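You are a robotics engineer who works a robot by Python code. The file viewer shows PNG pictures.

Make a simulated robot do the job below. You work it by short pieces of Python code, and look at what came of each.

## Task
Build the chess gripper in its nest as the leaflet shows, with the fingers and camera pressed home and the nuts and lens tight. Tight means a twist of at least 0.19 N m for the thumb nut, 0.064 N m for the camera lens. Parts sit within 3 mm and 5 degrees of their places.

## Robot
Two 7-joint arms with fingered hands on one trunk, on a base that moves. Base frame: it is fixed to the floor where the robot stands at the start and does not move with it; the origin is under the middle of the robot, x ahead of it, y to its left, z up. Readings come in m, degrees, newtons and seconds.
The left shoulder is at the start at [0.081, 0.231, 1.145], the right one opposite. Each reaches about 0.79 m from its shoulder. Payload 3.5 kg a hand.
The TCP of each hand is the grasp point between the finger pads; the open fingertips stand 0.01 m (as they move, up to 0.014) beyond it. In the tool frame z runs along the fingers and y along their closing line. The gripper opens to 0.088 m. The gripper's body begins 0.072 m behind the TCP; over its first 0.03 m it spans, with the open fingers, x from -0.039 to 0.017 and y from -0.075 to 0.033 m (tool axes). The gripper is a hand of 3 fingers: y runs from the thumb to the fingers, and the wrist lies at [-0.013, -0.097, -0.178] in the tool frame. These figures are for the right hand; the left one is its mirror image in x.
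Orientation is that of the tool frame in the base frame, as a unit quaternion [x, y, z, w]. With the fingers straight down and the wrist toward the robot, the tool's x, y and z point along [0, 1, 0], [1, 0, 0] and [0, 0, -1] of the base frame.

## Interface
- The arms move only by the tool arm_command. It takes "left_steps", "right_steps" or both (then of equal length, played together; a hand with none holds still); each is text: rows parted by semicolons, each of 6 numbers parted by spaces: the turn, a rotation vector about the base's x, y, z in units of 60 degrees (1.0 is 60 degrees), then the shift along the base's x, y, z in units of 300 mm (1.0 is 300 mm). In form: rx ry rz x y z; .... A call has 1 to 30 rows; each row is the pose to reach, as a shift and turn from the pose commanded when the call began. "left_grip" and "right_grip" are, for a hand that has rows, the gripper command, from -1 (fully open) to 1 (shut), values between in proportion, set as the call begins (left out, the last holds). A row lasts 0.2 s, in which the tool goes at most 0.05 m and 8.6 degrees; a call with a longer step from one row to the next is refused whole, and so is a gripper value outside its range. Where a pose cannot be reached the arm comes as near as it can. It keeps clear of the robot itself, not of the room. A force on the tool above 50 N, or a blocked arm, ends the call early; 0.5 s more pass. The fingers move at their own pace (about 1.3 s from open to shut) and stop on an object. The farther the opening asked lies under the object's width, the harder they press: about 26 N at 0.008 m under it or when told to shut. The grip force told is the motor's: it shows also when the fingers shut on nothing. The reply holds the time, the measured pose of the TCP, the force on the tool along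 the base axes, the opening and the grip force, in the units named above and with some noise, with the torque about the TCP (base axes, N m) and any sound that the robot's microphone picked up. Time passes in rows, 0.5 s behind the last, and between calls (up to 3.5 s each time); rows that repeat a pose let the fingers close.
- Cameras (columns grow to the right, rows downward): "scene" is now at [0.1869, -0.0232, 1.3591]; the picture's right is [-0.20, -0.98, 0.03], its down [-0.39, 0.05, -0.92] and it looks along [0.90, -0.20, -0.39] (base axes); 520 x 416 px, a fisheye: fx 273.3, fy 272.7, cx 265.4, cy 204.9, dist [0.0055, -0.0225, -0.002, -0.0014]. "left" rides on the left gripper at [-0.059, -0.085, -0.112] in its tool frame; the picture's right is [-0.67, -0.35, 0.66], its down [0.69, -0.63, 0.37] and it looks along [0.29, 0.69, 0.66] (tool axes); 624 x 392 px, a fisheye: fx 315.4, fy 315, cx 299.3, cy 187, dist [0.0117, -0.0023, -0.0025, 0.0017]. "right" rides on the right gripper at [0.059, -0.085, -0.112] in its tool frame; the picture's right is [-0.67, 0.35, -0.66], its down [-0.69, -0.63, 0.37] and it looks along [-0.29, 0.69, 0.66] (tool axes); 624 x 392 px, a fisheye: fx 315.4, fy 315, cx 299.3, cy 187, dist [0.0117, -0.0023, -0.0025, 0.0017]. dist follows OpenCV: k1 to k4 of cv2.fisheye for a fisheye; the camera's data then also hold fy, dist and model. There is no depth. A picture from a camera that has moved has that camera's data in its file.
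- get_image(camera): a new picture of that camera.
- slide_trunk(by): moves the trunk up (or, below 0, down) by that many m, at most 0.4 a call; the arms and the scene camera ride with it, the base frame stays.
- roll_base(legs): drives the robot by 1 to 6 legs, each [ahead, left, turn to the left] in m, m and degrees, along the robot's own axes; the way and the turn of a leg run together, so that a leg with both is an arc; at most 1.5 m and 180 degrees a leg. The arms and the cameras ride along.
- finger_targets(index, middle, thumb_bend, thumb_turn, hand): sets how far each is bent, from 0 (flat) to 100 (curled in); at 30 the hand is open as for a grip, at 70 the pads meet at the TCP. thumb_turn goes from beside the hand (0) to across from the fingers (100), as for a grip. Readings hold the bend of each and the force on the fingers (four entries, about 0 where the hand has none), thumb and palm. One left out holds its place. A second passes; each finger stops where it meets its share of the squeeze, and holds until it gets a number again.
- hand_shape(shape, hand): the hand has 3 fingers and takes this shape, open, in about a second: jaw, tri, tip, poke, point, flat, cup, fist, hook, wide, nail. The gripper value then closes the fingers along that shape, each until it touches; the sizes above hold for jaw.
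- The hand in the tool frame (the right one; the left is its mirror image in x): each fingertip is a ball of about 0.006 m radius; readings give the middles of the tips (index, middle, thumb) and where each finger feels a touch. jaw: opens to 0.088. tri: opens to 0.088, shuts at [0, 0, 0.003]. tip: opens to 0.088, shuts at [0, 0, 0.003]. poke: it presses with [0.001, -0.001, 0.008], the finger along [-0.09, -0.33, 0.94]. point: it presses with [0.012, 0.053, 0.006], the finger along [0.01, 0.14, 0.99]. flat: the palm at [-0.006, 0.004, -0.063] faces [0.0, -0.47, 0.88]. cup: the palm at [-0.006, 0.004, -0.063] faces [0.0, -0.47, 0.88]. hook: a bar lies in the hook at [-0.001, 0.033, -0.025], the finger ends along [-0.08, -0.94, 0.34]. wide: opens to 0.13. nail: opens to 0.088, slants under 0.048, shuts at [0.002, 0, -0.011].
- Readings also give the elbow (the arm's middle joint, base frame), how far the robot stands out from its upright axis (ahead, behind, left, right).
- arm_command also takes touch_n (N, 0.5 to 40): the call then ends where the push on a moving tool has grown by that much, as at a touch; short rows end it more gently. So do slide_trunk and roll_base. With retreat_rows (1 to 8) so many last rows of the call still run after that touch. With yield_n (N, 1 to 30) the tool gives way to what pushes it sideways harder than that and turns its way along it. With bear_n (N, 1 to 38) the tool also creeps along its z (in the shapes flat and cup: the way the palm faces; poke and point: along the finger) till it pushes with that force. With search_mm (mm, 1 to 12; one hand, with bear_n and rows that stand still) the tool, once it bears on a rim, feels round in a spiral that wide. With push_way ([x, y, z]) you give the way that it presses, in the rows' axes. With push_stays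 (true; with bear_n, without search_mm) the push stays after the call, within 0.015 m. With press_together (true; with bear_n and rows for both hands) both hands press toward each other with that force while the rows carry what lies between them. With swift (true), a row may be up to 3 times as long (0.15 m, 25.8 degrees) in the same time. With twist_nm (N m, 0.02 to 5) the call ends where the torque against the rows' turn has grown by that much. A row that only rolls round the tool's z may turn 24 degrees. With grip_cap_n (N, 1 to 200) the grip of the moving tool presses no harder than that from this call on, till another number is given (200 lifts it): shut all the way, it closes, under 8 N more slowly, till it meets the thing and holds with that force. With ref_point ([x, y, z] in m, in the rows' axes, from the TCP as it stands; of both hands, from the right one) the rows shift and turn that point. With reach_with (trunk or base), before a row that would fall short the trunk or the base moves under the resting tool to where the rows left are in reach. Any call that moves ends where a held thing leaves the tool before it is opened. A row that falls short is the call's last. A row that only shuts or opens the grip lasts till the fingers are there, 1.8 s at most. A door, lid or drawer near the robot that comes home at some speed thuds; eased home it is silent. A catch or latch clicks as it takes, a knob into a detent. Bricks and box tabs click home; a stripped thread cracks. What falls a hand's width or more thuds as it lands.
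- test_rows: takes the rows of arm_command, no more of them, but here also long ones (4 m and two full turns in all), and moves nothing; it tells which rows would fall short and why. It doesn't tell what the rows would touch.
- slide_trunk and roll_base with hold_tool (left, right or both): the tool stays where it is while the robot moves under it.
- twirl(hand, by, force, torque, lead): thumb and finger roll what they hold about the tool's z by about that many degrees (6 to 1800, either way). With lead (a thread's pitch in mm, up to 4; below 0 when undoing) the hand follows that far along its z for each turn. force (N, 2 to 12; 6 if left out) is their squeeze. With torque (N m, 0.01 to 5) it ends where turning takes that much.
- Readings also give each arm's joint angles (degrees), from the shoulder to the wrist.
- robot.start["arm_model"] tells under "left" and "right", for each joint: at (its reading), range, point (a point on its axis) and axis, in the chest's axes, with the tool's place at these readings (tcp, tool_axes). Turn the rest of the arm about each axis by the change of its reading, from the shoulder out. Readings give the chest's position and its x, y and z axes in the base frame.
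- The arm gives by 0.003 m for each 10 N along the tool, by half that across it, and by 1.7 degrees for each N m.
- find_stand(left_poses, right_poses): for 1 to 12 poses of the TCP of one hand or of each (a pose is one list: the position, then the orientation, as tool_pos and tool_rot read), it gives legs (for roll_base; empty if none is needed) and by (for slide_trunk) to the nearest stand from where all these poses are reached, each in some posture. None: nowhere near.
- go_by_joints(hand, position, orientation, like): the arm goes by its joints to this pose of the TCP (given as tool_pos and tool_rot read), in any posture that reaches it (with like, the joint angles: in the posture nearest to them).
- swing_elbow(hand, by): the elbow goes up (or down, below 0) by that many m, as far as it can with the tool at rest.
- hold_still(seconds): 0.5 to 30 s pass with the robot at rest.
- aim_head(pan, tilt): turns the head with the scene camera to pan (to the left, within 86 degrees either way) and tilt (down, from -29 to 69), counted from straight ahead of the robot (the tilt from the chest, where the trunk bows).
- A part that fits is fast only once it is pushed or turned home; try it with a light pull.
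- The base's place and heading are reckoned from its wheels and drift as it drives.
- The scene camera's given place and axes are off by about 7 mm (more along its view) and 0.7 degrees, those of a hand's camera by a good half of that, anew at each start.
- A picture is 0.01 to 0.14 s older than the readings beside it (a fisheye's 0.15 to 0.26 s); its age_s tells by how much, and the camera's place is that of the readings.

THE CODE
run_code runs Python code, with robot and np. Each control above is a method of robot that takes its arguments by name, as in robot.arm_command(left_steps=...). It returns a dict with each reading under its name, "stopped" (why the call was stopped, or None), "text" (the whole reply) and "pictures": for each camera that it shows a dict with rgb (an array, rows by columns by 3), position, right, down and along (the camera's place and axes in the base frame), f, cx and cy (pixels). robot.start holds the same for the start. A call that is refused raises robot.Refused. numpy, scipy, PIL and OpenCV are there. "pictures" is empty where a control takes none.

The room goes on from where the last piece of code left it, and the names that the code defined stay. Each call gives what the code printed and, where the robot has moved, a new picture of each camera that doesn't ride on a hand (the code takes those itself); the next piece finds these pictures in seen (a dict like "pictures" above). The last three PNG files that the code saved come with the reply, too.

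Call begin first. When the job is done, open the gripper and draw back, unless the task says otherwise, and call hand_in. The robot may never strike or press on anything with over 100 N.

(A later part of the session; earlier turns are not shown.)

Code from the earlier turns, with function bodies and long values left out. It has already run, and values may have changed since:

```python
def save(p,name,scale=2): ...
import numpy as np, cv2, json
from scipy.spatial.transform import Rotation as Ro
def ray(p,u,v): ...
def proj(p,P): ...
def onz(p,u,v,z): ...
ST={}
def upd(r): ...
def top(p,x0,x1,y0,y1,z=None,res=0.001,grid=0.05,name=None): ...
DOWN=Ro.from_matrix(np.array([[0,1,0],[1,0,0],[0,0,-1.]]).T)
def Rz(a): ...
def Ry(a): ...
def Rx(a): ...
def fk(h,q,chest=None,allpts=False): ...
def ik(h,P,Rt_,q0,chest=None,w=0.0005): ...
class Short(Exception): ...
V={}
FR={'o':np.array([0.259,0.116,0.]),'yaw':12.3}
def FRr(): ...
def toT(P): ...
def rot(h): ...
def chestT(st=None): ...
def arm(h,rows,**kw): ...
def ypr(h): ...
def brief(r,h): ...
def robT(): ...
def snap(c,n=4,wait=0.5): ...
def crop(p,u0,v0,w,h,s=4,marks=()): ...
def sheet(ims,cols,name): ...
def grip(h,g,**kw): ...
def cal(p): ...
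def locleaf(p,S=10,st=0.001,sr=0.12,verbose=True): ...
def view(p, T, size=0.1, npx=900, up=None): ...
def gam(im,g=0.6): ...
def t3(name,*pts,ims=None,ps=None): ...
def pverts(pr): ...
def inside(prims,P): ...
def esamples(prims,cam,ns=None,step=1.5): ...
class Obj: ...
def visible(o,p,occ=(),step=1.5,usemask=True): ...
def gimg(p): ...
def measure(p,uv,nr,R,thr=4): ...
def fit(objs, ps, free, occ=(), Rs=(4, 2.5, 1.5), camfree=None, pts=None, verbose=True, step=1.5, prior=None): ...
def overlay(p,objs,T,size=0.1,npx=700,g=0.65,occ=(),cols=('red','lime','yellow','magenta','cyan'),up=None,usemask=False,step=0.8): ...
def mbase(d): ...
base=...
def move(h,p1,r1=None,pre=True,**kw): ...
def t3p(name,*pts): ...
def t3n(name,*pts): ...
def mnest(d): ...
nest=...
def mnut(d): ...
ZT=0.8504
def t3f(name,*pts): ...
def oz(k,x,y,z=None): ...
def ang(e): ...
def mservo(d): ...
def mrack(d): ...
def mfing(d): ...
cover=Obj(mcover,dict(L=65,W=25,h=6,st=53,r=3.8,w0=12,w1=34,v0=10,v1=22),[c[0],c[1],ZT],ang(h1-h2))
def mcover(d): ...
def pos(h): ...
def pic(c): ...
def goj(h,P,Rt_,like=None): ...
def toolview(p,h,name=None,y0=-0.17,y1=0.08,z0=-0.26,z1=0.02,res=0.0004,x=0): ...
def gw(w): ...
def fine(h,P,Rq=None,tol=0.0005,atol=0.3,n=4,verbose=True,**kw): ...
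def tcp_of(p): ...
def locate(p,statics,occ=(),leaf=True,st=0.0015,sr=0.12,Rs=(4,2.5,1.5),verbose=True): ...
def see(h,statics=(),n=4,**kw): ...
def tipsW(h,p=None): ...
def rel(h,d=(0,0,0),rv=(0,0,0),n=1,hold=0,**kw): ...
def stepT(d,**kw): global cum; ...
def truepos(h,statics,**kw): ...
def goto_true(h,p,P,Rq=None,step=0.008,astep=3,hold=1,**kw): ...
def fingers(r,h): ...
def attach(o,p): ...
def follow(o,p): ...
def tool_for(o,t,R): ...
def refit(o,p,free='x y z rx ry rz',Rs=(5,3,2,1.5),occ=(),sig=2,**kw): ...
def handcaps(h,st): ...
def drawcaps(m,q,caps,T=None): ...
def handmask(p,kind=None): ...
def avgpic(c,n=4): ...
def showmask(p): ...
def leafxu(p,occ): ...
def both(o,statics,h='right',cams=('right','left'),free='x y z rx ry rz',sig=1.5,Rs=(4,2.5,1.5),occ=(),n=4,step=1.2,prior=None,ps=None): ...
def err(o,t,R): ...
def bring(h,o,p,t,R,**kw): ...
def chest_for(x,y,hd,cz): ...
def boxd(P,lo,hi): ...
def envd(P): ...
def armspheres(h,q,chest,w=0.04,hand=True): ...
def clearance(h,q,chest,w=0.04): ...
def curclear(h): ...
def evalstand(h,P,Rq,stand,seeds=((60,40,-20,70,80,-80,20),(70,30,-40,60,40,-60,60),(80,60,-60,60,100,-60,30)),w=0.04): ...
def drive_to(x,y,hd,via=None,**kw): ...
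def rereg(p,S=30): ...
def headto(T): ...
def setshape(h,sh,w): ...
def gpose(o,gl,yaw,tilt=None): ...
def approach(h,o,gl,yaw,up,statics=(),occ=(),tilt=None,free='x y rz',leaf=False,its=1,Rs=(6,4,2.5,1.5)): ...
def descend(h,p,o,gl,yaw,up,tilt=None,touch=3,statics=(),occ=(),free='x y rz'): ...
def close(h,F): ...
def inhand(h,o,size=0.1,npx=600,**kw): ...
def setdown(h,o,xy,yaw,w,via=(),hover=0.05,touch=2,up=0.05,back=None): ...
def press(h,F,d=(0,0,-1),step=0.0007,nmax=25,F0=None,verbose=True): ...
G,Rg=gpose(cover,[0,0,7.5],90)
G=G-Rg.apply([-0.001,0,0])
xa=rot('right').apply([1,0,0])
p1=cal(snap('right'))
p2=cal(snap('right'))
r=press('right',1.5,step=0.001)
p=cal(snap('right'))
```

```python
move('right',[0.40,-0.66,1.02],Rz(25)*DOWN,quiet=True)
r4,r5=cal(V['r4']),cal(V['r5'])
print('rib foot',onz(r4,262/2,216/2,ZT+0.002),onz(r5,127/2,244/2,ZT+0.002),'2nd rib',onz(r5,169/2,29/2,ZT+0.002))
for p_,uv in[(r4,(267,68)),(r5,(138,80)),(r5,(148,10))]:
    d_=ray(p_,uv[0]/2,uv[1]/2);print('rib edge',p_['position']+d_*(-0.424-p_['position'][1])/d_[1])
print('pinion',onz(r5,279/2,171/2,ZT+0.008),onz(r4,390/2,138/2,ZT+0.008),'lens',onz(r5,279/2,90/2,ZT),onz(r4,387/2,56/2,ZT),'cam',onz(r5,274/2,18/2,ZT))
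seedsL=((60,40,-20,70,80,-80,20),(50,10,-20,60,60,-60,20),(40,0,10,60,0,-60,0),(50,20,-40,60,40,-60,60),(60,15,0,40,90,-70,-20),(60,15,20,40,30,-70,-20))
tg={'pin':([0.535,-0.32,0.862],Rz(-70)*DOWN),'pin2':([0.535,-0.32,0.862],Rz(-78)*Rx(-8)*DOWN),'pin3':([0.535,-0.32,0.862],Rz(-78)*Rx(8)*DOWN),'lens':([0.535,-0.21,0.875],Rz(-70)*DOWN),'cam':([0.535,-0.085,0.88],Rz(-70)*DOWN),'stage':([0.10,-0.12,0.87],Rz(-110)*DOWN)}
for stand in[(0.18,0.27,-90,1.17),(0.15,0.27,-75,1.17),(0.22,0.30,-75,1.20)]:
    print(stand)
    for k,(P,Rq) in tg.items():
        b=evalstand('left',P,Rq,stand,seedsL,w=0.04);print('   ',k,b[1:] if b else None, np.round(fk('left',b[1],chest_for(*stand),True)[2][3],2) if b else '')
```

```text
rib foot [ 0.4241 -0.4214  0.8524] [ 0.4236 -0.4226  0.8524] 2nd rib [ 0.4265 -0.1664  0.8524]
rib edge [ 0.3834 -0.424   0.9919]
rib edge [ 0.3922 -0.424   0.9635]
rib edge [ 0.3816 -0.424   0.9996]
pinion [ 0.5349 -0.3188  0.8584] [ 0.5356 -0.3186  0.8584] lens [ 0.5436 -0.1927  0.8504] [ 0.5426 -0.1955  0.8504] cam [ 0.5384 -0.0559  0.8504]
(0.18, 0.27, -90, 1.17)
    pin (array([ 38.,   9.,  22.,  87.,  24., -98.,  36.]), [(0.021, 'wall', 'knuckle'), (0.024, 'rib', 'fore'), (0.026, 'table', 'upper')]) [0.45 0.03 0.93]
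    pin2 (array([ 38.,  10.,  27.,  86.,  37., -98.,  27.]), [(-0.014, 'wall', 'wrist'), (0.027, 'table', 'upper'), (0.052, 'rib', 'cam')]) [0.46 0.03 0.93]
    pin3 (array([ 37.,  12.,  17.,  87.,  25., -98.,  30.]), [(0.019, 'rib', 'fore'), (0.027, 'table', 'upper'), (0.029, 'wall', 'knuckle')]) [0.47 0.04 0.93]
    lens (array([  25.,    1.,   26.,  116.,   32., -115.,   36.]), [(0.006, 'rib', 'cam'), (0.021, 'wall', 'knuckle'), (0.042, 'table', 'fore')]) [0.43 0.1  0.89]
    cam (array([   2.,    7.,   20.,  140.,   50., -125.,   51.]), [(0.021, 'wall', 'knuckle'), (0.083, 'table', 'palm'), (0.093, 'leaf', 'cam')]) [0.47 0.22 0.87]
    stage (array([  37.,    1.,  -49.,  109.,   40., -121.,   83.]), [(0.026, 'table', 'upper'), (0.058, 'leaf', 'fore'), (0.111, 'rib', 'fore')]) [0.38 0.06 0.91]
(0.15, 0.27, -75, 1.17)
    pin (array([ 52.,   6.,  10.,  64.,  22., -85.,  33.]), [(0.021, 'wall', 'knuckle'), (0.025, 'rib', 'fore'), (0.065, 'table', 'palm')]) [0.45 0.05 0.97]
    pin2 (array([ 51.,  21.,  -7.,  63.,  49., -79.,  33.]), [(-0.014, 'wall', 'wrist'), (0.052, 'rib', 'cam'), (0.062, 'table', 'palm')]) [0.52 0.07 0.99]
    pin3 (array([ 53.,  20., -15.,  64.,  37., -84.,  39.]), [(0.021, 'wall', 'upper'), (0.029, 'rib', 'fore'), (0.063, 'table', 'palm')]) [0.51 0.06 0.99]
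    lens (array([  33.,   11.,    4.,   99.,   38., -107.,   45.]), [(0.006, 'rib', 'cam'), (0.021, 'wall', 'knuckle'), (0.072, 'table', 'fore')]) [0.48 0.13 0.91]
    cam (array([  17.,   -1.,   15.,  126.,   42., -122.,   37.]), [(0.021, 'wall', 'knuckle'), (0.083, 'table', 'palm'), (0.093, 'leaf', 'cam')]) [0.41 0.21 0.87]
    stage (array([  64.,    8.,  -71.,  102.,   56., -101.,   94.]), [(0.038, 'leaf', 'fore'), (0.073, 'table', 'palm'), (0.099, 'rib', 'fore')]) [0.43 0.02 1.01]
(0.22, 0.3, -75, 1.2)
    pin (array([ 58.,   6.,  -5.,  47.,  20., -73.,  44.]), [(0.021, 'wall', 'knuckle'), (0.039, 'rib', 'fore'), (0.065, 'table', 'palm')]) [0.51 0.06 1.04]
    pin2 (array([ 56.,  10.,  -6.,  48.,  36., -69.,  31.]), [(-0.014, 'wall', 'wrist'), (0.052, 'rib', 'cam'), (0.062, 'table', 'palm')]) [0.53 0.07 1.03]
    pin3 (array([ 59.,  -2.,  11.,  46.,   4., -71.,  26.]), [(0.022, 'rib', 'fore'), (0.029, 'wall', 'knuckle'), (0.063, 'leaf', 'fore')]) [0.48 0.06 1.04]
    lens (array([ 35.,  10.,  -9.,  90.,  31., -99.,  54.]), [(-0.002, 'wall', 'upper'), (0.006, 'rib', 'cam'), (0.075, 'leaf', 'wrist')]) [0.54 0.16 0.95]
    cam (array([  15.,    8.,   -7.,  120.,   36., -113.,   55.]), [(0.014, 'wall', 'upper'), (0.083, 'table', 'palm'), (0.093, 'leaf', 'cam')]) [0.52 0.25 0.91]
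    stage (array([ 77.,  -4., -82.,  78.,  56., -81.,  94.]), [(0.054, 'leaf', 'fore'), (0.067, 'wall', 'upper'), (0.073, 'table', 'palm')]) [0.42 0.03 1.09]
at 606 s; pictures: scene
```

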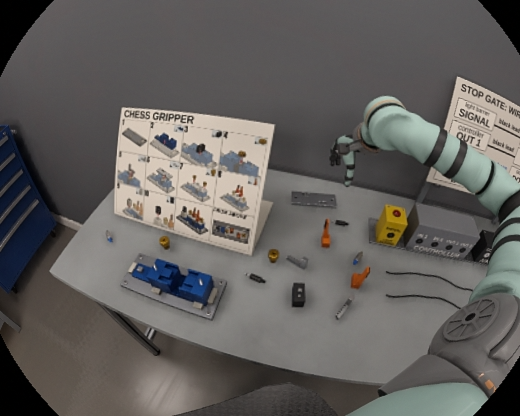

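```python
_envd0=envd
def envd(P):
    P=np.atleast_2d(P);D=_envd0(P)
    D['rib']=np.maximum(D['rib'],((P[:,0]-0.425)+0.29*(P[:,2]-0.852))/1.041)
    return D
def relpose(fw,lf,z,yaw):
    c=robT();return np.array([c[0],c[1],0])+Rz(c[2]).apply([fw,lf,z]),Rz(c[2]+yaw)*DOWN
move('right',[0.28,-0.70,1.12],Rz(45)*DOWN,quiet=True)
r=upd(robot.slide_trunk(by=0.08))
move('right',*relpose(0.44,-0.28,1.22,20));move('left',*relpose(0.44,0.24,1.22,-5))
print(ST['stands out'],ST['chest position'],ST['left_elbow'])
upd(robot.aim_head(pan=30,tilt=40))
drive_to(-0.30,0.28,0,via=[(-0.30,-0.667,0)])
headto([0.3,-0.3,0.95]);p=cal(snap('scene'));rereg(p,S=40)
upd(robot.aim_head(pan=0,tilt=45));pF=cal(snap('scene'));save(pF,'a.png',2)
```

```text
r t 611.0 pos [ 0.2787 -0.5977  1.2208] ypr [60.3  0.1 -0. ] F [ 0.6  0.3 -0.5] M [-0.01  0.01  0.  ] w 0.0629 ff 0.1 q [-21, 132, 30, 112, 129, -47, 29] stop None
   err mm [-2.3 -0.1  0.8] deg 0.19
l t 613.3 pos [-0.055  -0.2011  1.2217] ypr [34.9 -0.  -0.1] F [-0.2 -0.8  0.3] M [-0.02 -0.01 -0.01] w 0.0805 ff 0.1 q [-25, 139, 39, 116, 115, -52, 66] stop None
   err mm [-1.  -1.3  1.7] deg 0.2
[0.499, 0.265, 0.507, 0.536] [0.1602, -0.5964, 1.2574] [-0.0999, -0.2246, 1.4678]
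drove [-0.302  0.298  1.007] None []
loc n 11 med 0.04 rot [-0.12  0.15 -0.12] t [-2.8  3.7  1.1]
rereg dyaw -0.12 shift [-4.1  2.6  0. ] robot [-0.306  0.301  0.891]
at 627 s; pictures: scene, a.png
```

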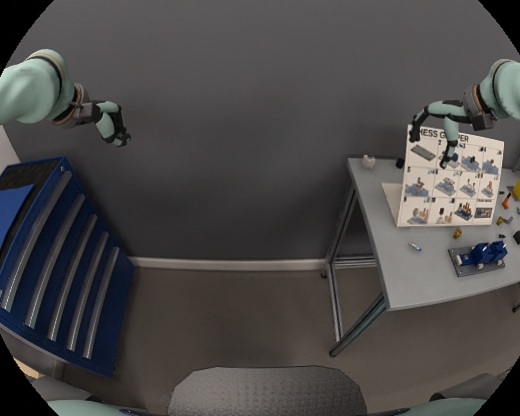

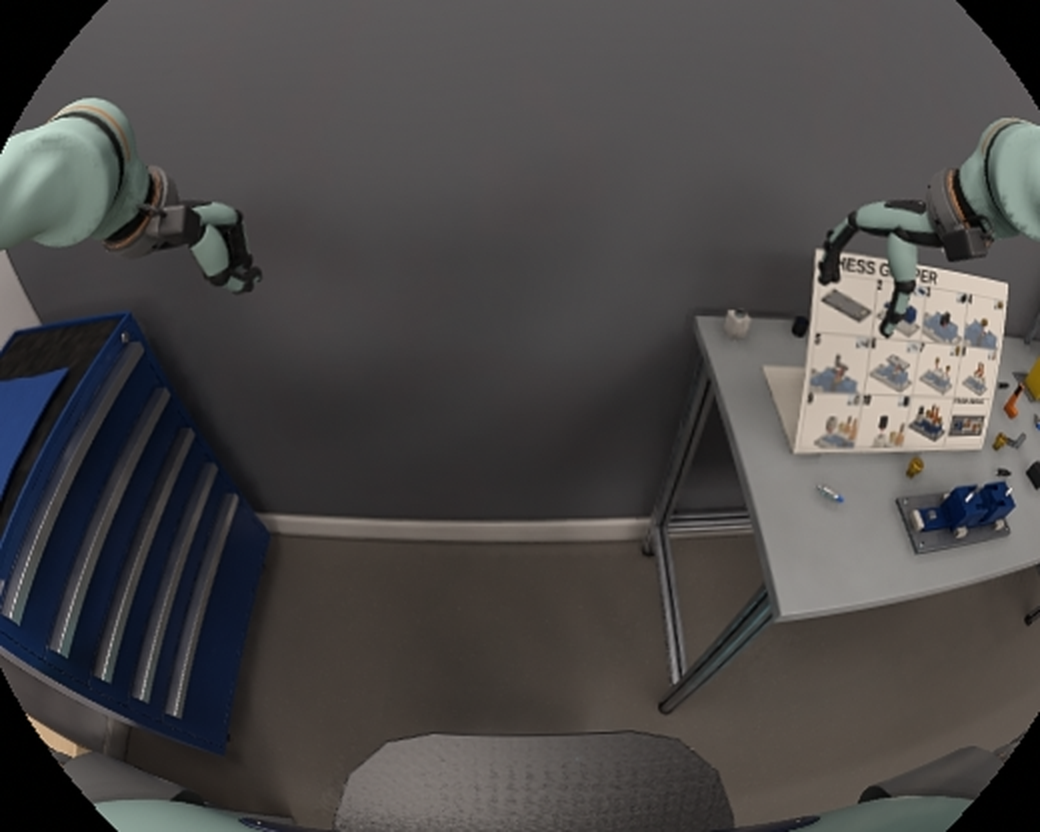

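```python
print('skirt bottom',[np.round(onz(pF,u/2,v/2,0),3) for u,v in[(275,533),(450,541),(635,541)]],'top',[np.round(onz(pF,u/2,v/2,z),3) for u,v in[(450,518)] for z in(0.06,0.08,0.1)])
print('leg',onz(pF,665/2,711/2,0),'cab',onz(pF,225/2,755/2,0.1),'table',onz(pF,695/2,317/2,ZT),onz(pF,777/2,614/2,ZT))
for h,lf,yw in[('left',0.24,-5),('right',-0.28,20)]:
    P,Rq=relpose(0.48,lf,1.17,yw);q,e,a=ik(h,P,Rq,np.array([50,25,-10,110,70,-130,60.]));print(np.round(q),e)
    goj(h,P,Rq,q);print(ST['stands out'],toT(ST[h+'_elbow']))
```

```text
skirt bottom [array([0.572, 1.144, 0.   ]), array([0.575, 0.557, 0.   ]), array([ 0.572, -0.002,  0.   ])] top [array([0.621, 0.553, 0.06 ]), array([0.609, 0.55 , 0.08 ]), array([0.597, 0.546, 0.1  ])]
leg [ 0.0449 -0.0395  0.    ] cab [-0.1748  1.0948  0.1   ] table [0.5717 0.0023 0.8504] [0.0026 0.0031 0.8504]
[  49.   44.   -9.  116.  102. -141.   89.] 1.0271651714247636e-06
l t 629.4 pos [0.1698 0.5496 1.1701] ypr [-4.1  0.3  0. ] F [-0.6 -0.2 -0.3] M [-0.03  0.01 -0.03] w 0.0805 ff 0.1 q [55, 64, -25, 116, 100, -113, 83] stop None
[0.52, 0.265, 0.547, 0.537] [-0.088   0.774   1.2194]
[  44.   43.    3.  111.  107. -137.   64.] 4.874874561825544e-07
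r t 632.5 pos [0.18   0.0296 1.1686] ypr [20.8  0.2 -0.1] F [-0.3  0.4  0.5] M [ 0.02  0.02 -0.03] w 0.0629 ff 0.0 q [44, 50, -2, 111, 105, -126, 61] stop None
[0.546, 0.265, 0.547, 0.522] [-0.0735 -0.1398  1.1472]
at 632 s; pictures: scene
```

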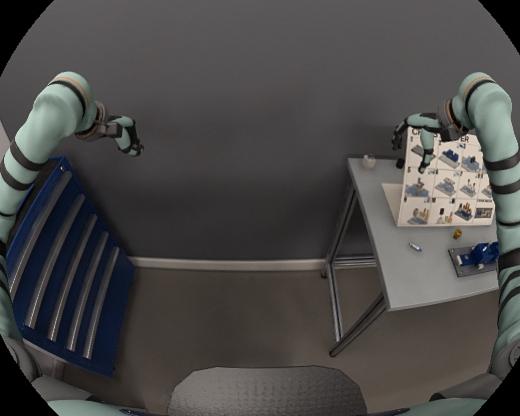

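```python
drive_to(-0.28,0.30,-75)
P,Rq=relpose(0.56,0.27,1.17,5);move('left',P,Rq)
print(ST['stands out'],toT(ST['left_elbow']))
r=upd(robot.swing_elbow(hand='left',by=-0.10));brief(r,'left');print(ST['stands out'],toT(ST['left_elbow']),robT())
```

```text
drove [ -0.281   0.299 -73.609] None []
l t 638.0 pos [ 0.1347 -0.1635  1.1712] ypr [-68.9   0.    0.3] F [-0.7  0.3 -0.1] M [0.02 0.03 0.  ] w 0.0805 ff 0.0 q [61, 57, -29, 98, 91, -112, 80] stop None
   err mm [-0.9 -1.3  1.2] deg 0.38
[0.593, 0.244, 0.518, 0.522] [0.2147 0.1737 1.224 ]
l t 639.3 pos [ 0.1349 -0.1637  1.1713] ypr [-68.6  -0.1  -0. ] F [ 0.1 -0.4  0.1] M [-0.01  0.   -0.01] w 0.0805 ff 0.1 q [54, 24, 5, 98, 78, -150, 76] stop None
[0.593, 0.244, 0.382, 0.523] [0.1099 0.1117 1.1187] [ -0.2814   0.2989 -73.6094]
at 639 s; pictures: scene
```

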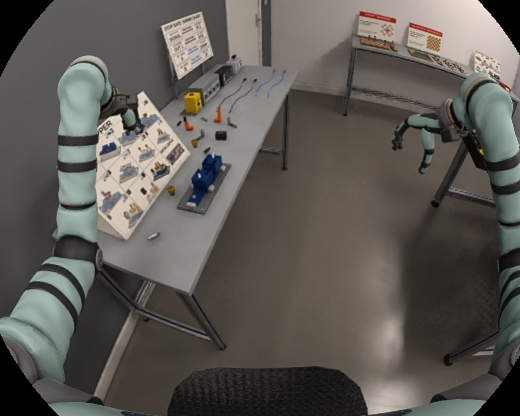

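```python
drive_to(0.055,0.50,robT()[2]);print(ST['stands out'],pos('left'),toT(ST['left_elbow']),curclear('left'))
headto([0.35,-0.15,0.88]);p=cal(snap('scene'));save(p,'a.png',2)
pl=cal(snap('left'));save(pl,'b.png',2)
```

```text
drove [  0.05    0.502 -73.509] None []
[0.593, 0.245, 0.383, 0.521] [0.4698 0.0394 1.1716] [0.4418 0.3129 1.1176] [(0.079, 'wall', 'knuckle'), (0.136, 'leaf', 'knuckle'), (0.191, 'rib', 'knuckle')]
at 644 s; pictures: scene, a.png, b.png
```

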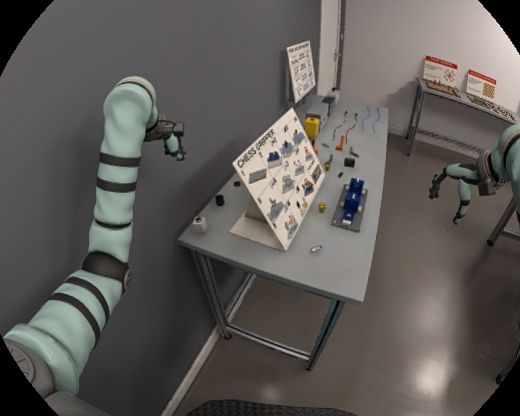

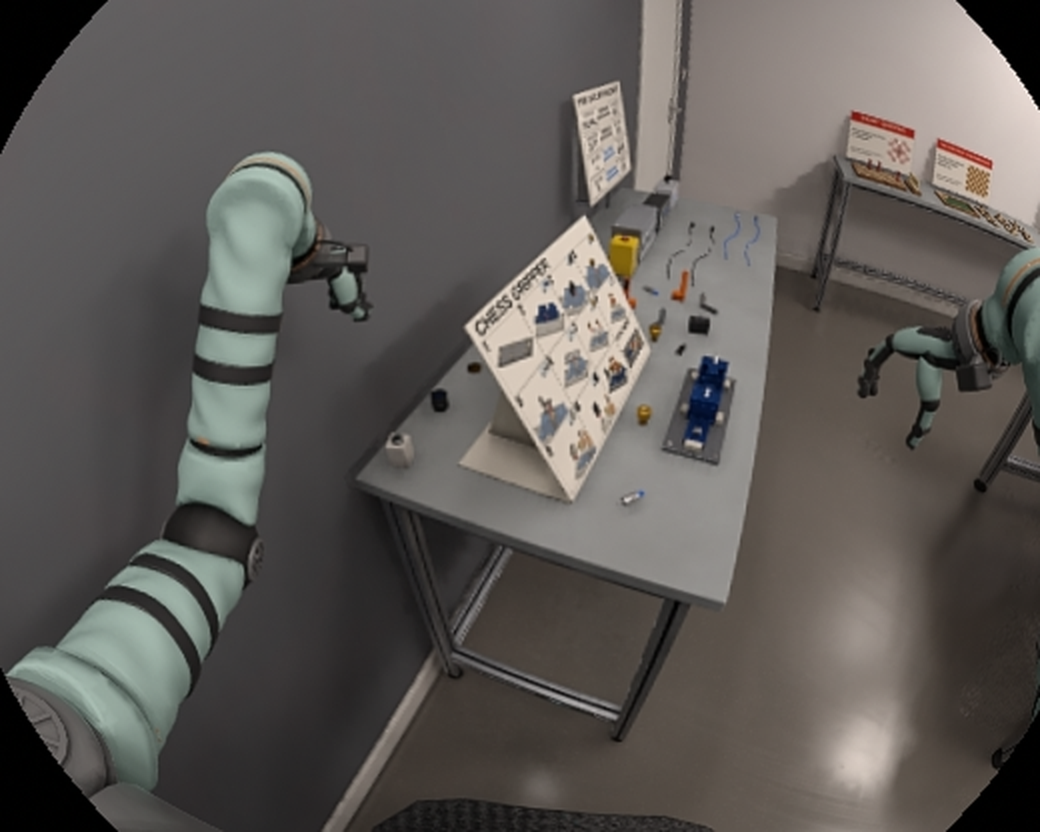

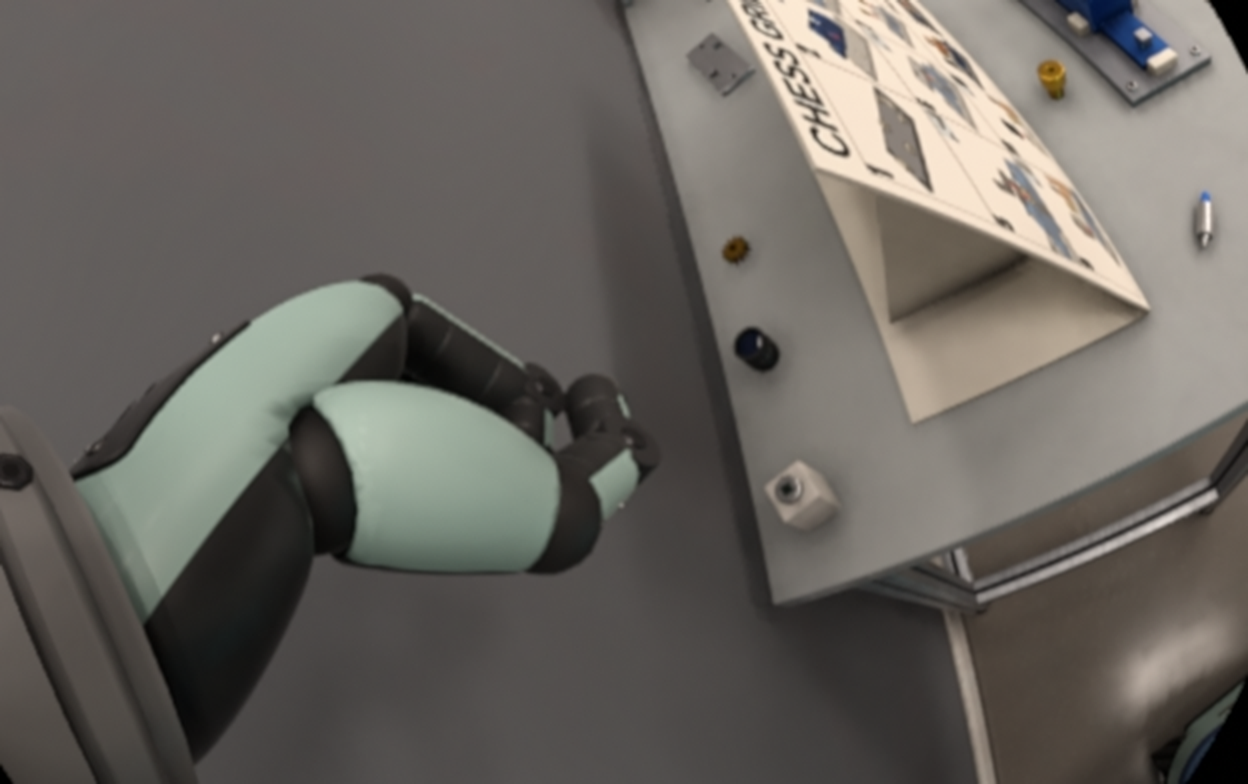

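```python
rereg(pl,S=40);pl=cal(snap('left'));pl=locate(pl,[nest,base])
def safemove(h,P,Rq=None,seg=0.04,minc=0.012,verbose=True,**kw):
    Rq=rot(h) if Rq is None else Rq;P=np.asarray(P,float);p0,r0=pos(h),rot(h);rv=(Rq*r0.inv()).as_rotvec()
    n=int(max(1,np.ceil(np.linalg.norm(P-p0)/seg),np.ceil(np.linalg.norm(rv)/np.radians(12))));worst=(9,)
    for i in range(1,n+1):
        Pi=p0+(P-p0)*i/n;Ri=Ro.from_rotvec(rv*i/n)*r0
        q,e,a=ik(h,Pi,Ri,np.array(ST[h+'_joint angles']),w=0.003);c=clearance(h,q,chestT(),ST[h+'_gripper_width'] if ST[h+'_shape']!='fist' else 0)
        if c[0][0]<minc: print('predicted clearance',c,'at',Pi);raise Short()
        r=move(h,Pi,Ri,quiet=True,step=0.015,astep=4,**kw)
        if r['stopped']: raise Short()
        worst=min(worst,curclear(h)[0])
    if verbose: print(h,np.round(pos(h),3),'q',np.round(ST[h+'_joint angles']),'elbow',np.round(toT(ST[h+'_elbow']),2),'worst',worst)
r=upd(robot.slide_trunk(by=-0.06));print(ST['chest position'],curclear('left'))
safemove('left',[0.50,0.0,0.96],Rz(-62)*DOWN)
LV=[cal(snap('left'))]
safemove('left',[0.48,-0.01,0.935],Rz(-40)*Ry(-12)*DOWN)
LV.append(cal(snap('left')))
IL=[view(p,[0.54,-0.05,0.87],0.1,600) for p in LV];sheet([gam(i) for i in IL],2,'a.png')
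```

```text
loc: few 0
rereg dyaw 0.0 shift [0. 0. 0.] robot [  0.05    0.502 -73.509]
loc left leaf 0 dP [-1.1 -1.   1. ] dR [-0.08  0.06 -0.07]
[0.1974, 0.6135, 1.2025] [(-0.002, 'wall', 'upper'), (0.106, 'leaf', 'knuckle'), (0.165, 'rib', 'knuckle')]
predicted clearance [(0.008, 'wall', 'upper'), (0.106, 'leaf', 'palm'), (0.162, 'rib', 'knuckle')] at [0.4755 0.0286 1.0715]
Traceback (most recent call last):
  File "code84", line 15, in <module>
    safemove('left',[0.50,0.0,0.96],Rz(-62)*DOWN)
    ~~~~~~~~^^^^^^^^^^^^^^^^^^^^^^^^^^^^^^^^^^^^^
  File "code84", line 9, in safemove
    if c[0][0]<minc: print('predicted clearance',c,'at',Pi);raise Short()
                                                            ^^^^^^^^^^^^^
Short
at 646 s; pictures: scene
```

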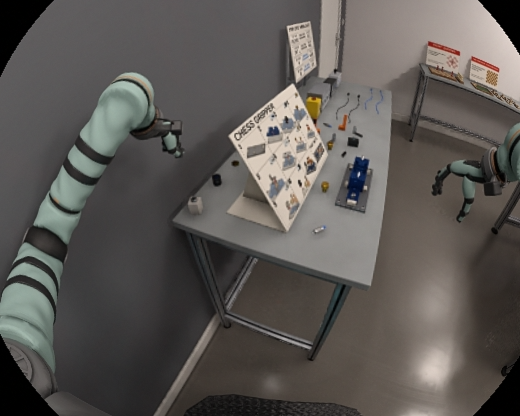

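```python
brief(r,'left');print(toT(ST['left_elbow']),ST['stands out'],robT())
c=robT();drive_to(c[0]-0.07,c[1]-0.02,c[2]);print(toT(ST['left_elbow']),ST['stands out'],pos('left'),curclear('left'))
```

```text
l t 646.3 pos [0.4673 0.0381 1.1087] ypr [-68.2   0.2   0.9] F [0.3 0.2 0.2] M [-0.02  0.04 -0.02] w 0.0805 ff 0.0 q [57, 50, -18, 101, 89, -125, 83] stop the arm was blocked (left forearm on something outside, left, 1.13 m up); the commanded pose is now the measured one
    > the left forearm leant on something, up to 46 N
    > stops so far: 1
[0.533  0.3557 1.1251] [0.594, 0.245, 0.498, 0.578] [  0.0504   0.502  -73.5094]
drove [ -0.02    0.478 -73.309] None ['the left forearm leant on something, up to 5 N', 'stops so far: 1']
[0.4622 0.3359 1.1241] [0.594, 0.245, 0.496, 0.58] [0.3933 0.0156 1.1091] [(0.055, 'leaf', 'knuckle'), (0.07, 'wall', 'upper'), (0.134, 'rib', 'knuckle')]
at 648 s; pictures: scene
```

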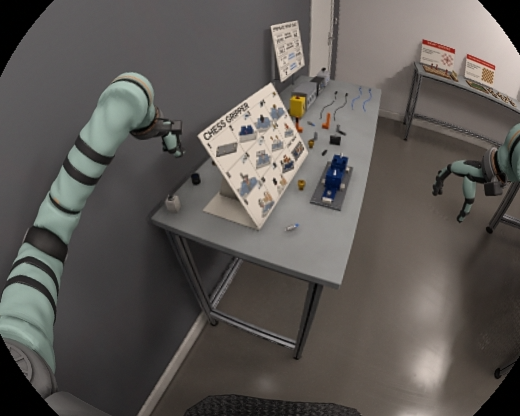

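```python
def worstelbow(h,P,Rq,chest=None):
    cp,cR=chestT() if chest is None else chest;s=1 if h=='right' else -1
    S=cp+cR@np.array([0.037,-s*0.24,0]);W=np.asarray(P)+Rq.apply([-s*0.013,-0.097,-0.178]);d=np.linalg.norm(W-S);u=(W-S)/d
    a=(0.302**2-0.288**2+d*d)/(2*d);r=np.sqrt(max(0.302**2-a*a,0.03**2))
    return 0.589-0.057-(S[0]+a*u[0]+r*np.sqrt(1-u[0]**2)),d
_safe0=safemove
def safemove(h,P,Rq=None,**kw):
    Rq=rot(h) if Rq is None else Rq;p0,r0=pos(h),rot(h);rv=(Rq*r0.inv()).as_rotvec()
    w=min(worstelbow(h,p0+(np.asarray(P)-p0)*k,Ro.from_rotvec(rv*k)*r0)[0] for k in np.linspace(0.1,1,10))
    if w<0.015: print('elbow could reach the wall',w);raise Short()
    return _safe0(h,P,Rq,**kw)
print(worstelbow('left',pos('left'),rot('left')))
safemove('left',[0.43,0.03,1.02],Rz(-65)*DOWN)
safemove('left',[0.50,0.0,0.96],Rz(-62)*DOWN)
LV=[cal(snap('left'))]
safemove('left',[0.48,-0.01,0.935],Rz(-40)*Ry(-12)*DOWN)
LV.append(cal(snap('left')))
IL=[view(p,[0.54,-0.05,0.87],0.1,600) for p in LV];sheet([gam(i) for i in IL],2,'a.png')
top(LV[0],0.38,0.62,-0.36,0.03,res=0.0004,name='b.png')
```

```text
(np.float64(0.0523455749495465), np.float64(0.44018777701572714))
left [0.43  0.031 1.017] q [  42.   49.  -15.  104.   74. -112.   75.] elbow [0.46 0.38 1.07] worst (0.061, 'leaf', 'knuckle')
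left [0.501 0.    0.959] q [ 42.  46. -15.  84.  63. -93.  57.] elbow [0.46 0.38 1.06] worst (0.045, 'wall', 'knuckle')
left [ 0.482 -0.01   0.933] q [ 39.  37. -19.  90.  35. -98.  87.] elbow [0.42 0.37 1.02] worst (0.049, 'wall', 'knuckle')
at 658 s; pictures: scene, a.png, b.png
```

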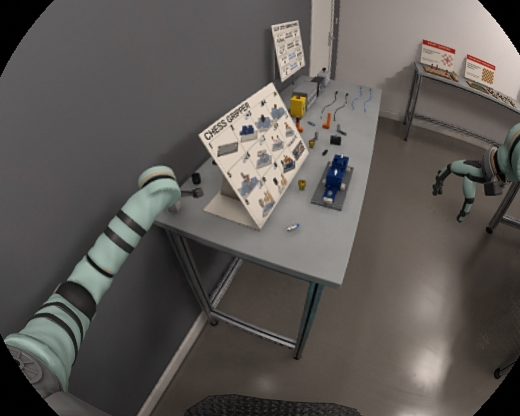

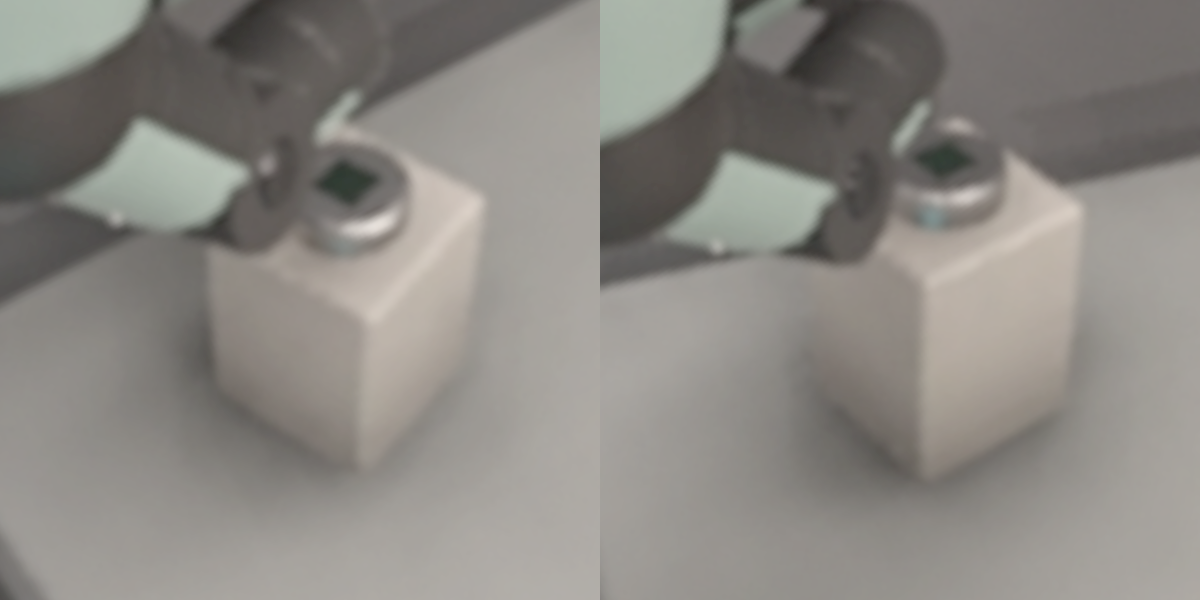

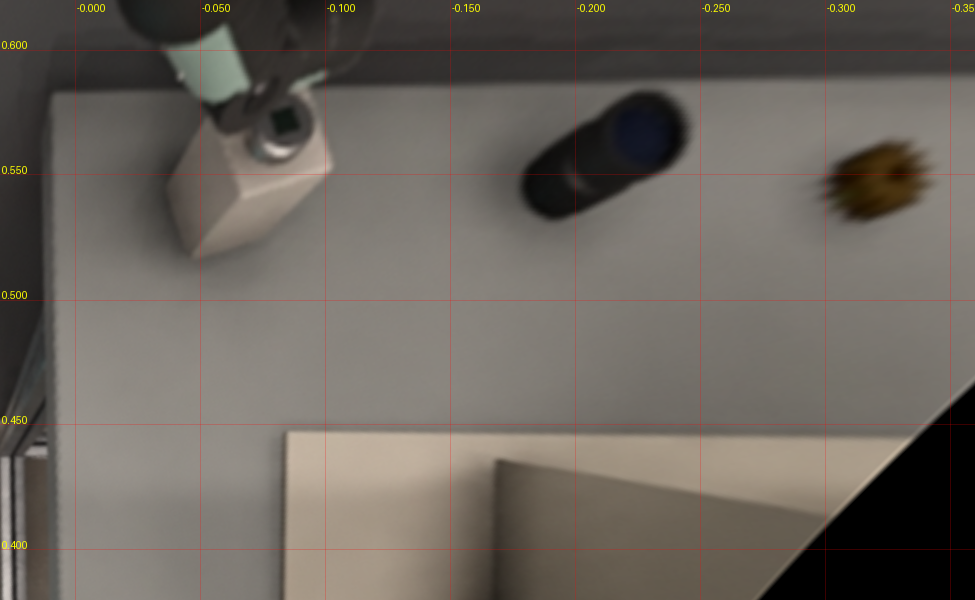

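```python
def shiftFR(d):
    FR['o']=FR['o']-FRr().apply(np.r_[d[0],d[1],0])
sh=np.array([-0.010,-0.003,0])
c1=t3('cam top near',(368,318),(326,287),ims=IL,ps=LV);c2=t3('cam top right',(484,198),(482,205),ims=IL,ps=LV);c3=t3('bottom near',(364,470),(328,480),ims=IL,ps=LV);c4=t3('sensor',(346,182),(345,158),ims=IL,ps=LV)
print(np.linalg.norm(c2-c1),ang(c2-c1))
def mcam(d): return [('box',-d['a'],d['a'],-d['b'],d['b'],0,d['h']),('cyl',0,0,d['r'],d['h']-.01,d['h2'])]
camb=Obj(mcam,dict(a=14.5,b=14.5,h=38,r=8.5,h2=44),[c4[0],c4[1],ZT],ang(c2-c1))
fit(camb,LV,'x y rz a b h r h2',Rs=(5,3,2,1.5),step=0.8)
a=onz(LV[0],*proj(LV[0],[0.545,-0.192,ZT]),ZT)
def mlens(d): return [('cyl',0,0,d['r'],0,d['h'])]
lens=Obj(mlens,dict(r=13,h=32),[0.5455,-0.193,ZT],0)
fit(lens,LV,'x y r h',Rs=(5,3,2,1.5),step=0.8)
sheet([overlay(p,[camb],[0.54,-0.05,0.87],0.1,500) for p in LV]+[overlay(p,[lens],lens.W([0,0,15]),0.08,500,g=0.45) for p in LV],4,'a.png')
shiftFR(sh);camb.t+=sh;lens.t+=sh;print(camb,lens,robT())
```

```text
cam top near [ 0.5172 -0.0461  0.8916] 0.1
cam top right [ 0.5233 -0.0731  0.8955] 0.4
bottom near [ 0.5165 -0.0466  0.8512] 0.3
sensor [ 0.5346 -0.055   0.9007] 0.6
0.027898630047645683 -77.21907892177933
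fit n 470 med 0.32 x+1.68±0.42; y-0.91±0.26; rz+2.90±0.89; a=15.2±0.3; b=15.6±0.3; h=42.9±0.5; r=8.5±5.0; h2=44.0±5.0
    t [ 0.5363 -0.0559  0.8504] ypr [-74.32   0.     0.  ]
fit n 401 med 0.23 x+1.24±0.14; y+0.23±0.18; r=14.0±0.1; h=28.6±0.2
    t [ 0.5467 -0.1928  0.8504] ypr [0. 0. 0.]
t [ 0.5263 -0.0589  0.8504] ypr [-74.32   0.     0.  ] t [ 0.5367 -0.1958  0.8504] ypr [0. 0. 0.] [ -0.03     0.4755 -73.3094]
at 658 s; pictures: a.png
```

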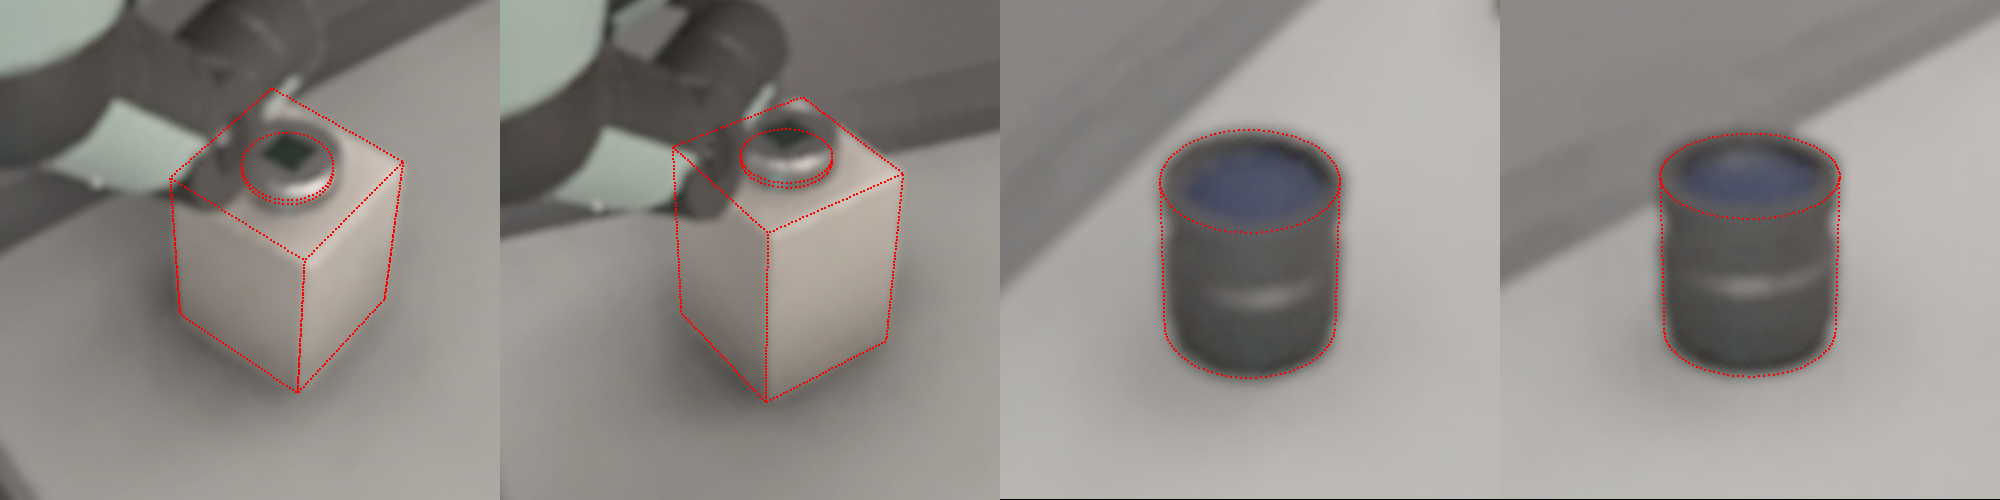

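```python
camb.d.update(a=15,b=15,h=42.8,r=9.3,h2=49)
_move1=move
def move(h,p1,r1=None,**kw):
    r1_=rot(h) if r1 is None else r1
    if worstelbow(h,p1,r1_)[0]<0.012: print('elbow could reach the wall');raise Short()
    return _move1(h,p1,r1,**kw)
safemove('left',[0.47,-0.01,0.975],Rz(-70)*DOWN)
setshape('left','jaw',0.046)
G,Rg=gpose(camb,[0,0,27],0);safemove('left',G+[0,0,0.065],Rg)
p=approach('left',camb,[0,0,27],0,0.055)
p=descend('left',p,camb,[0,0,27],0,0.035);print(curclear('left'))
overlay(p,[camb],camb.W([0,0,25]),0.12,500).save('a.png')
```

```text
left [ 0.47  -0.008  0.976] q [ 44.  47. -15.  86.  68. -93.  50.] elbow [0.45 0.37 1.06] worst (0.07, 'wall', 'knuckle')
left [ 0.526 -0.058  0.946] q [ 54.  42. -16.  56.  66. -76.  24.] elbow [0.43 0.32 1.09] worst (0.024, 'wall', 'wrist')
fit n 434 med 0.66 x+0.12±0.13; y+0.87±0.12; rz+0.56±0.72
    t [ 0.5264 -0.058   0.8504] ypr [-73.76   0.     0.  ]
fit n 296 med 0.39 x-0.72±0.11; y-1.05±0.13; rz+1.05±0.65
    t [ 0.5257 -0.0591  0.8504] ypr [-72.71   0.     0.  ]
l t 671.7 pos [ 0.5269 -0.0613  0.8799] ypr [-73.    0.   -0.5] F [-0.3 -0.3  0.9] M [ 0.03 -0.01  0.  ] w 0.0449 ff 0.0 q [52, 37, -17, 47, 61, -64, 18] stop None
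    > stops so far: 1
fit n 221 med 0.63 x-0.87±0.14; y+0.41±0.14; rz-0.47±0.72
    t [ 0.5248 -0.0587  0.8504] ypr [-73.19   0.     0.  ]
tips in part frame [[30.4, -2.6, 27.6], [30.4, 10.7, 26.8], [-27.6, 2.0, 27.8]]
[(0.025, 'wall', 'wrist'), (0.088, 'table', 'palm'), (0.113, 'leaf', 'cam')]
at 672 s; pictures: scene, a.png
```

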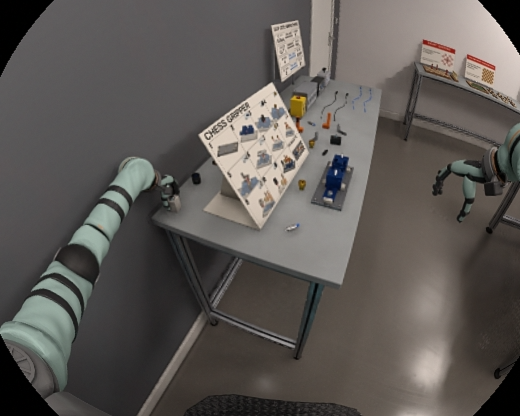

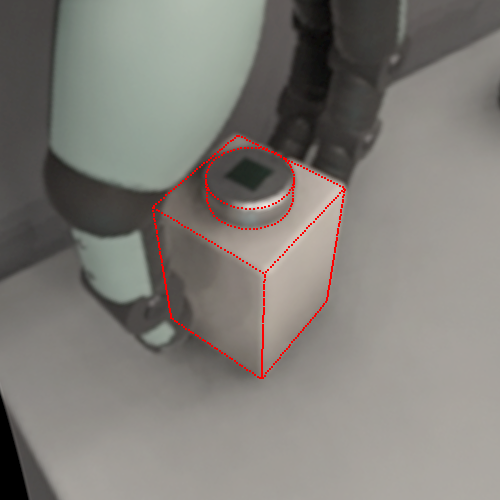

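```python
rel('left',camb.R.apply([0.001,-0.0025,0]),n=1,hold=1);p=cal(snap('left'));fit(camb,[p],'x y rz',Rs=(3,2,1.5));attach(camb,p)
close('left',10)
r=rel('left',[0,0,0.012],n=4,hold=2);brief(r,'left')
p=inhand('left',camb,Rs=(5,3,2,1.5));assert 0.02<ST['left_gripper_width']<0.033
safemove('left',[0.48,-0.018,0.905],Rz(-85)*DOWN)
safemove('left',[0.19,-0.018,0.905],Rz(-90)*DOWN)
p=setdown('left',camb,(0.075,-0.07),-90,0.046,hover=0.02,up=0.06)
overlay(p,[camb],camb.W([0,0,25]),0.12,400).save('a.png')
```

```text
fit n 117 med 0.35 x+0.49±0.17; y-0.82±0.19; rz-1.88±0.58
    t [ 0.5253 -0.0595  0.8504] ypr [-75.07   0.     0.  ]
l t 674.7 pos [ 0.5243 -0.0612  0.8806] ypr [-73.1   0.   -0.5] F [ 0.1 -0.   0.1] M [-0.02  0.   -0.02] w 0.0278 ff 10.0 q [52, 37, -17, 47, 61, -64, 19] stop None
    > left_touch: [[-0.0048, 0.0155, 0.0037], [0.0085, 0.0154, 0.0024], [0.0002, -0.0173, 0.0013]]
    > stops so far: 1
   fingers [5.2, 3.5, 0.0, 0.1, 8.7, 0.0] [[-0.0053, 0.0191, 0.003], [0.0097, 0.0193, 0.0033], [-0.0007, -0.0214, 0.0022]] [59.0, 59.0, 56.0, 100.0]
l t 676.1 pos [ 0.5249 -0.0612  0.8919] ypr [-73.1   0.   -0.5] F [-0.3 -0.2 -0.6] M [ 0.01 -0.   -0.04] w 0.0274 ff 10.3 q [52, 38, -17, 49, 61, -67, 20] stop None
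    > left_touch: [[-0.0051, 0.0152, 0.0031], [0.0092, 0.0146, 0.0024], [0.0006, -0.0173, 0.0014]]
    > stops so far: 1
fit n 194 med 0.34 x-0.32±0.47; y+0.30±0.44; z+1.49±1.14; rx-0.13±0.45; ry+1.56±0.51; rz+0.24±0.55
    t [ 0.5249 -0.0574  0.8616] ypr [-74.8    0.25  -1.56]
   moved in hand mm [-0.2 -0.4 -1.5] deg [ 0.3 -1.5 -0.2]
left [ 0.481 -0.018  0.907] q [ 41.  44. -16.  73.  71. -76.  20.] elbow [0.44 0.37 1.05] worst (0.043, 'wall', 'wrist')
left [ 0.19  -0.019  0.906] q [ 43.  22. -33.  98.  53. -98.  62.] elbow [0.34 0.32 1.  ] worst (0.028, 'leaf', 'knuckle')
l t 692.4 pos [ 0.0753 -0.0742  0.8822] ypr [-88.   -0.3   0.9] F [-0.4  1.3  0.8] M [-0.02  0.   -0.01] w 0.0283 ff 10.0 q [57, 8, -48, 74, 43, -88, 72] stop stopped in row 9 (left hand): the force on the tool changed by as much as was asked; the commanded pose now lies on the row's line, as far along as the tool got
    > left_touch: [[-0.0051, 0.0152, 0.0029], [0.0093, 0.0147, 0.0036], [0.0, -0.0163, 0.0021]]
    > stops so far: 1
    > stopped in row 9 (left hand): the force on the tool changed by as much as was asked; the commanded pose now lies on the row's line, as far along as the tool got
   z above nominal mm 1.4
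fit n 400 med 0.45 x-0.97±0.10; y+1.45±0.09; rz+1.10±0.56
    t [ 0.074  -0.0685  0.8504] ypr [-88.9   0.    0. ]
at 698 s; pictures: scene, a.png
```

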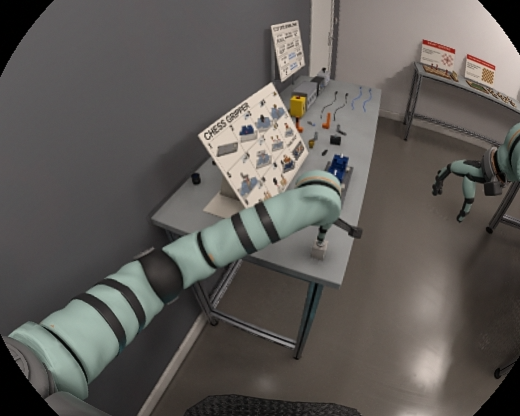

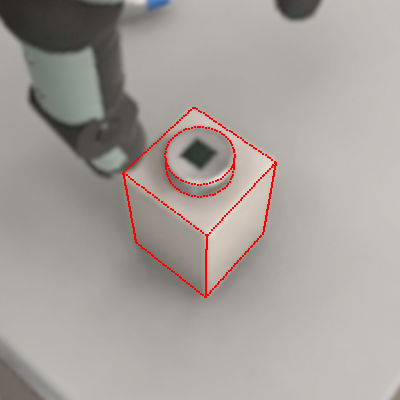

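```python
safemove('left',[0.14,-0.06,1.02],Rz(-50)*DOWN)
p=cal(snap('left'));rereg(p,S=30);p=see('left',[nest,base])
safemove('left',[0.22,0.02,1.0],Rz(-75)*DOWN)
safemove('left',[0.47,0.0,0.97],Rz(-72)*DOWN)
for y in(0.47,0.42,0.37,0.33):
    print(y,worstelbow('left',pos('left'),rot('left'),chest_for(-0.05,y,-78,1.2)),worstelbow('left',[0.537,-0.196,0.875],Rz(-70)*DOWN,chest_for(-0.05,y,-78,1.2)),worstelbow('left',[0.52,-0.10,0.90],Rz(-70)*DOWN,chest_for(-0.05,y,-78,1.2)))
print(robT(),pos('right'),ST['stands out'])
```

```text
left [ 0.141 -0.061  1.019] q [  69.   12.  -40.   83.   72. -141.  128.] elbow [0.27 0.22 1.09] worst (0.148, 'leaf', 'knuckle')
loc n 165 med 0.06 rot [ 0.12  0.04 -0.58] t [3.7 2.  1.3]
rereg dyaw -0.58 shift [2.  0.9 0. ] robot [ -0.021   0.478 -73.885]
loc left leaf 165 dP [0.4 0.1 0.6] dR [ 0.05 -0.04 -0.07]
left [0.221 0.018 1.   ] q [  52.   33.  -36.  113.   74. -125.   99.] elbow [0.39 0.3  1.06] worst (0.108, 'leaf', 'knuckle')
left [ 0.468 -0.     0.97 ] q [ 42.  51. -19.  89.  70. -90.  52.] elbow [0.47 0.38 1.07] worst (0.053, 'leaf', 'knuckle')
0.47 (np.float64(0.05620858648910931), np.float64(0.4687925885278359)) (np.float64(0.14849350038867354), np.float64(0.6832144568876897)) (np.float64(0.15701448269387847), np.float64(0.5886768298306381))
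0.42 (np.float64(0.0428912393812485), np.float64(0.4283002177456989)) (np.float64(0.1486291888241617), np.float64(0.6409761715139596)) (np.float64(0.09140854383829033), np.float64(0.547913194153784))
0.37 (np.float64(0.03769228787961465), np.float64(0.39002007894901675)) (np.float64(0.14880350831627742), np.float64(0.5999324218585332)) (np.float64(0.062249629696242925), np.float64(0.5087998886361458))
0.33 (np.float64(0.039289583977872744), np.float64(0.36146276482274714)) (np.float64(0.10825779011268188), np.float64(0.5681317430629333)) (np.float64(0.048485478285722305), np.float64(0.47896982509844616))
[ -0.0212   0.4785 -73.8851] [-0.1539 -0.0641  1.1108] [0.648, 0.245, 0.518, 0.577]
at 714 s; pictures: scene
```

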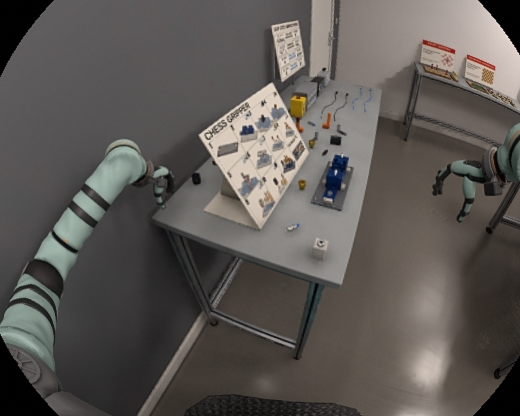

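```python
drive_to(-0.05,0.40,-90,hold_tool='left');print(pos('left'),ypr('left'),ST['left_joint angles'],curclear('left'))
drive_to(-0.04,0.265,-90,hold_tool='left');print(pos('left'),ypr('left'),ST['left_joint angles'],curclear('left'),toT(ST['left_elbow']))
p=cal(snap('left'));top(p,0.38,0.62,-0.36,0.03,res=0.0004,name='b.png')
headto([0.25,-0.1,0.86])
```

```text
drove [ -0.05    0.402 -89.785] None ['stops so far: 1']
[0.4686 0.0018 0.9686] [-72.1   0.4  -0.1] [-11.9, 70.1, 20.5, 112.2, 78.8, -80.2, 53.8] [(0.052, 'wall', 'upper'), (0.108, 'leaf', 'palm'), (0.131, 'rib', 'knuckle')]
drove [ -0.038   0.264 -90.085] None ['stops so far: 1']
[0.4689 0.0015 0.9685] [-72.3   0.4  -0.1] [-40.9, 53.9, 45.2, 131.7, 82.2, -80.5, 45.6] [(0.085, 'wall', 'wrist'), (0.108, 'leaf', 'palm'), (0.131, 'rib', 'knuckle')] [0.4411 0.3882 1.0973]
at 724 s; pictures: scene, b.png
```

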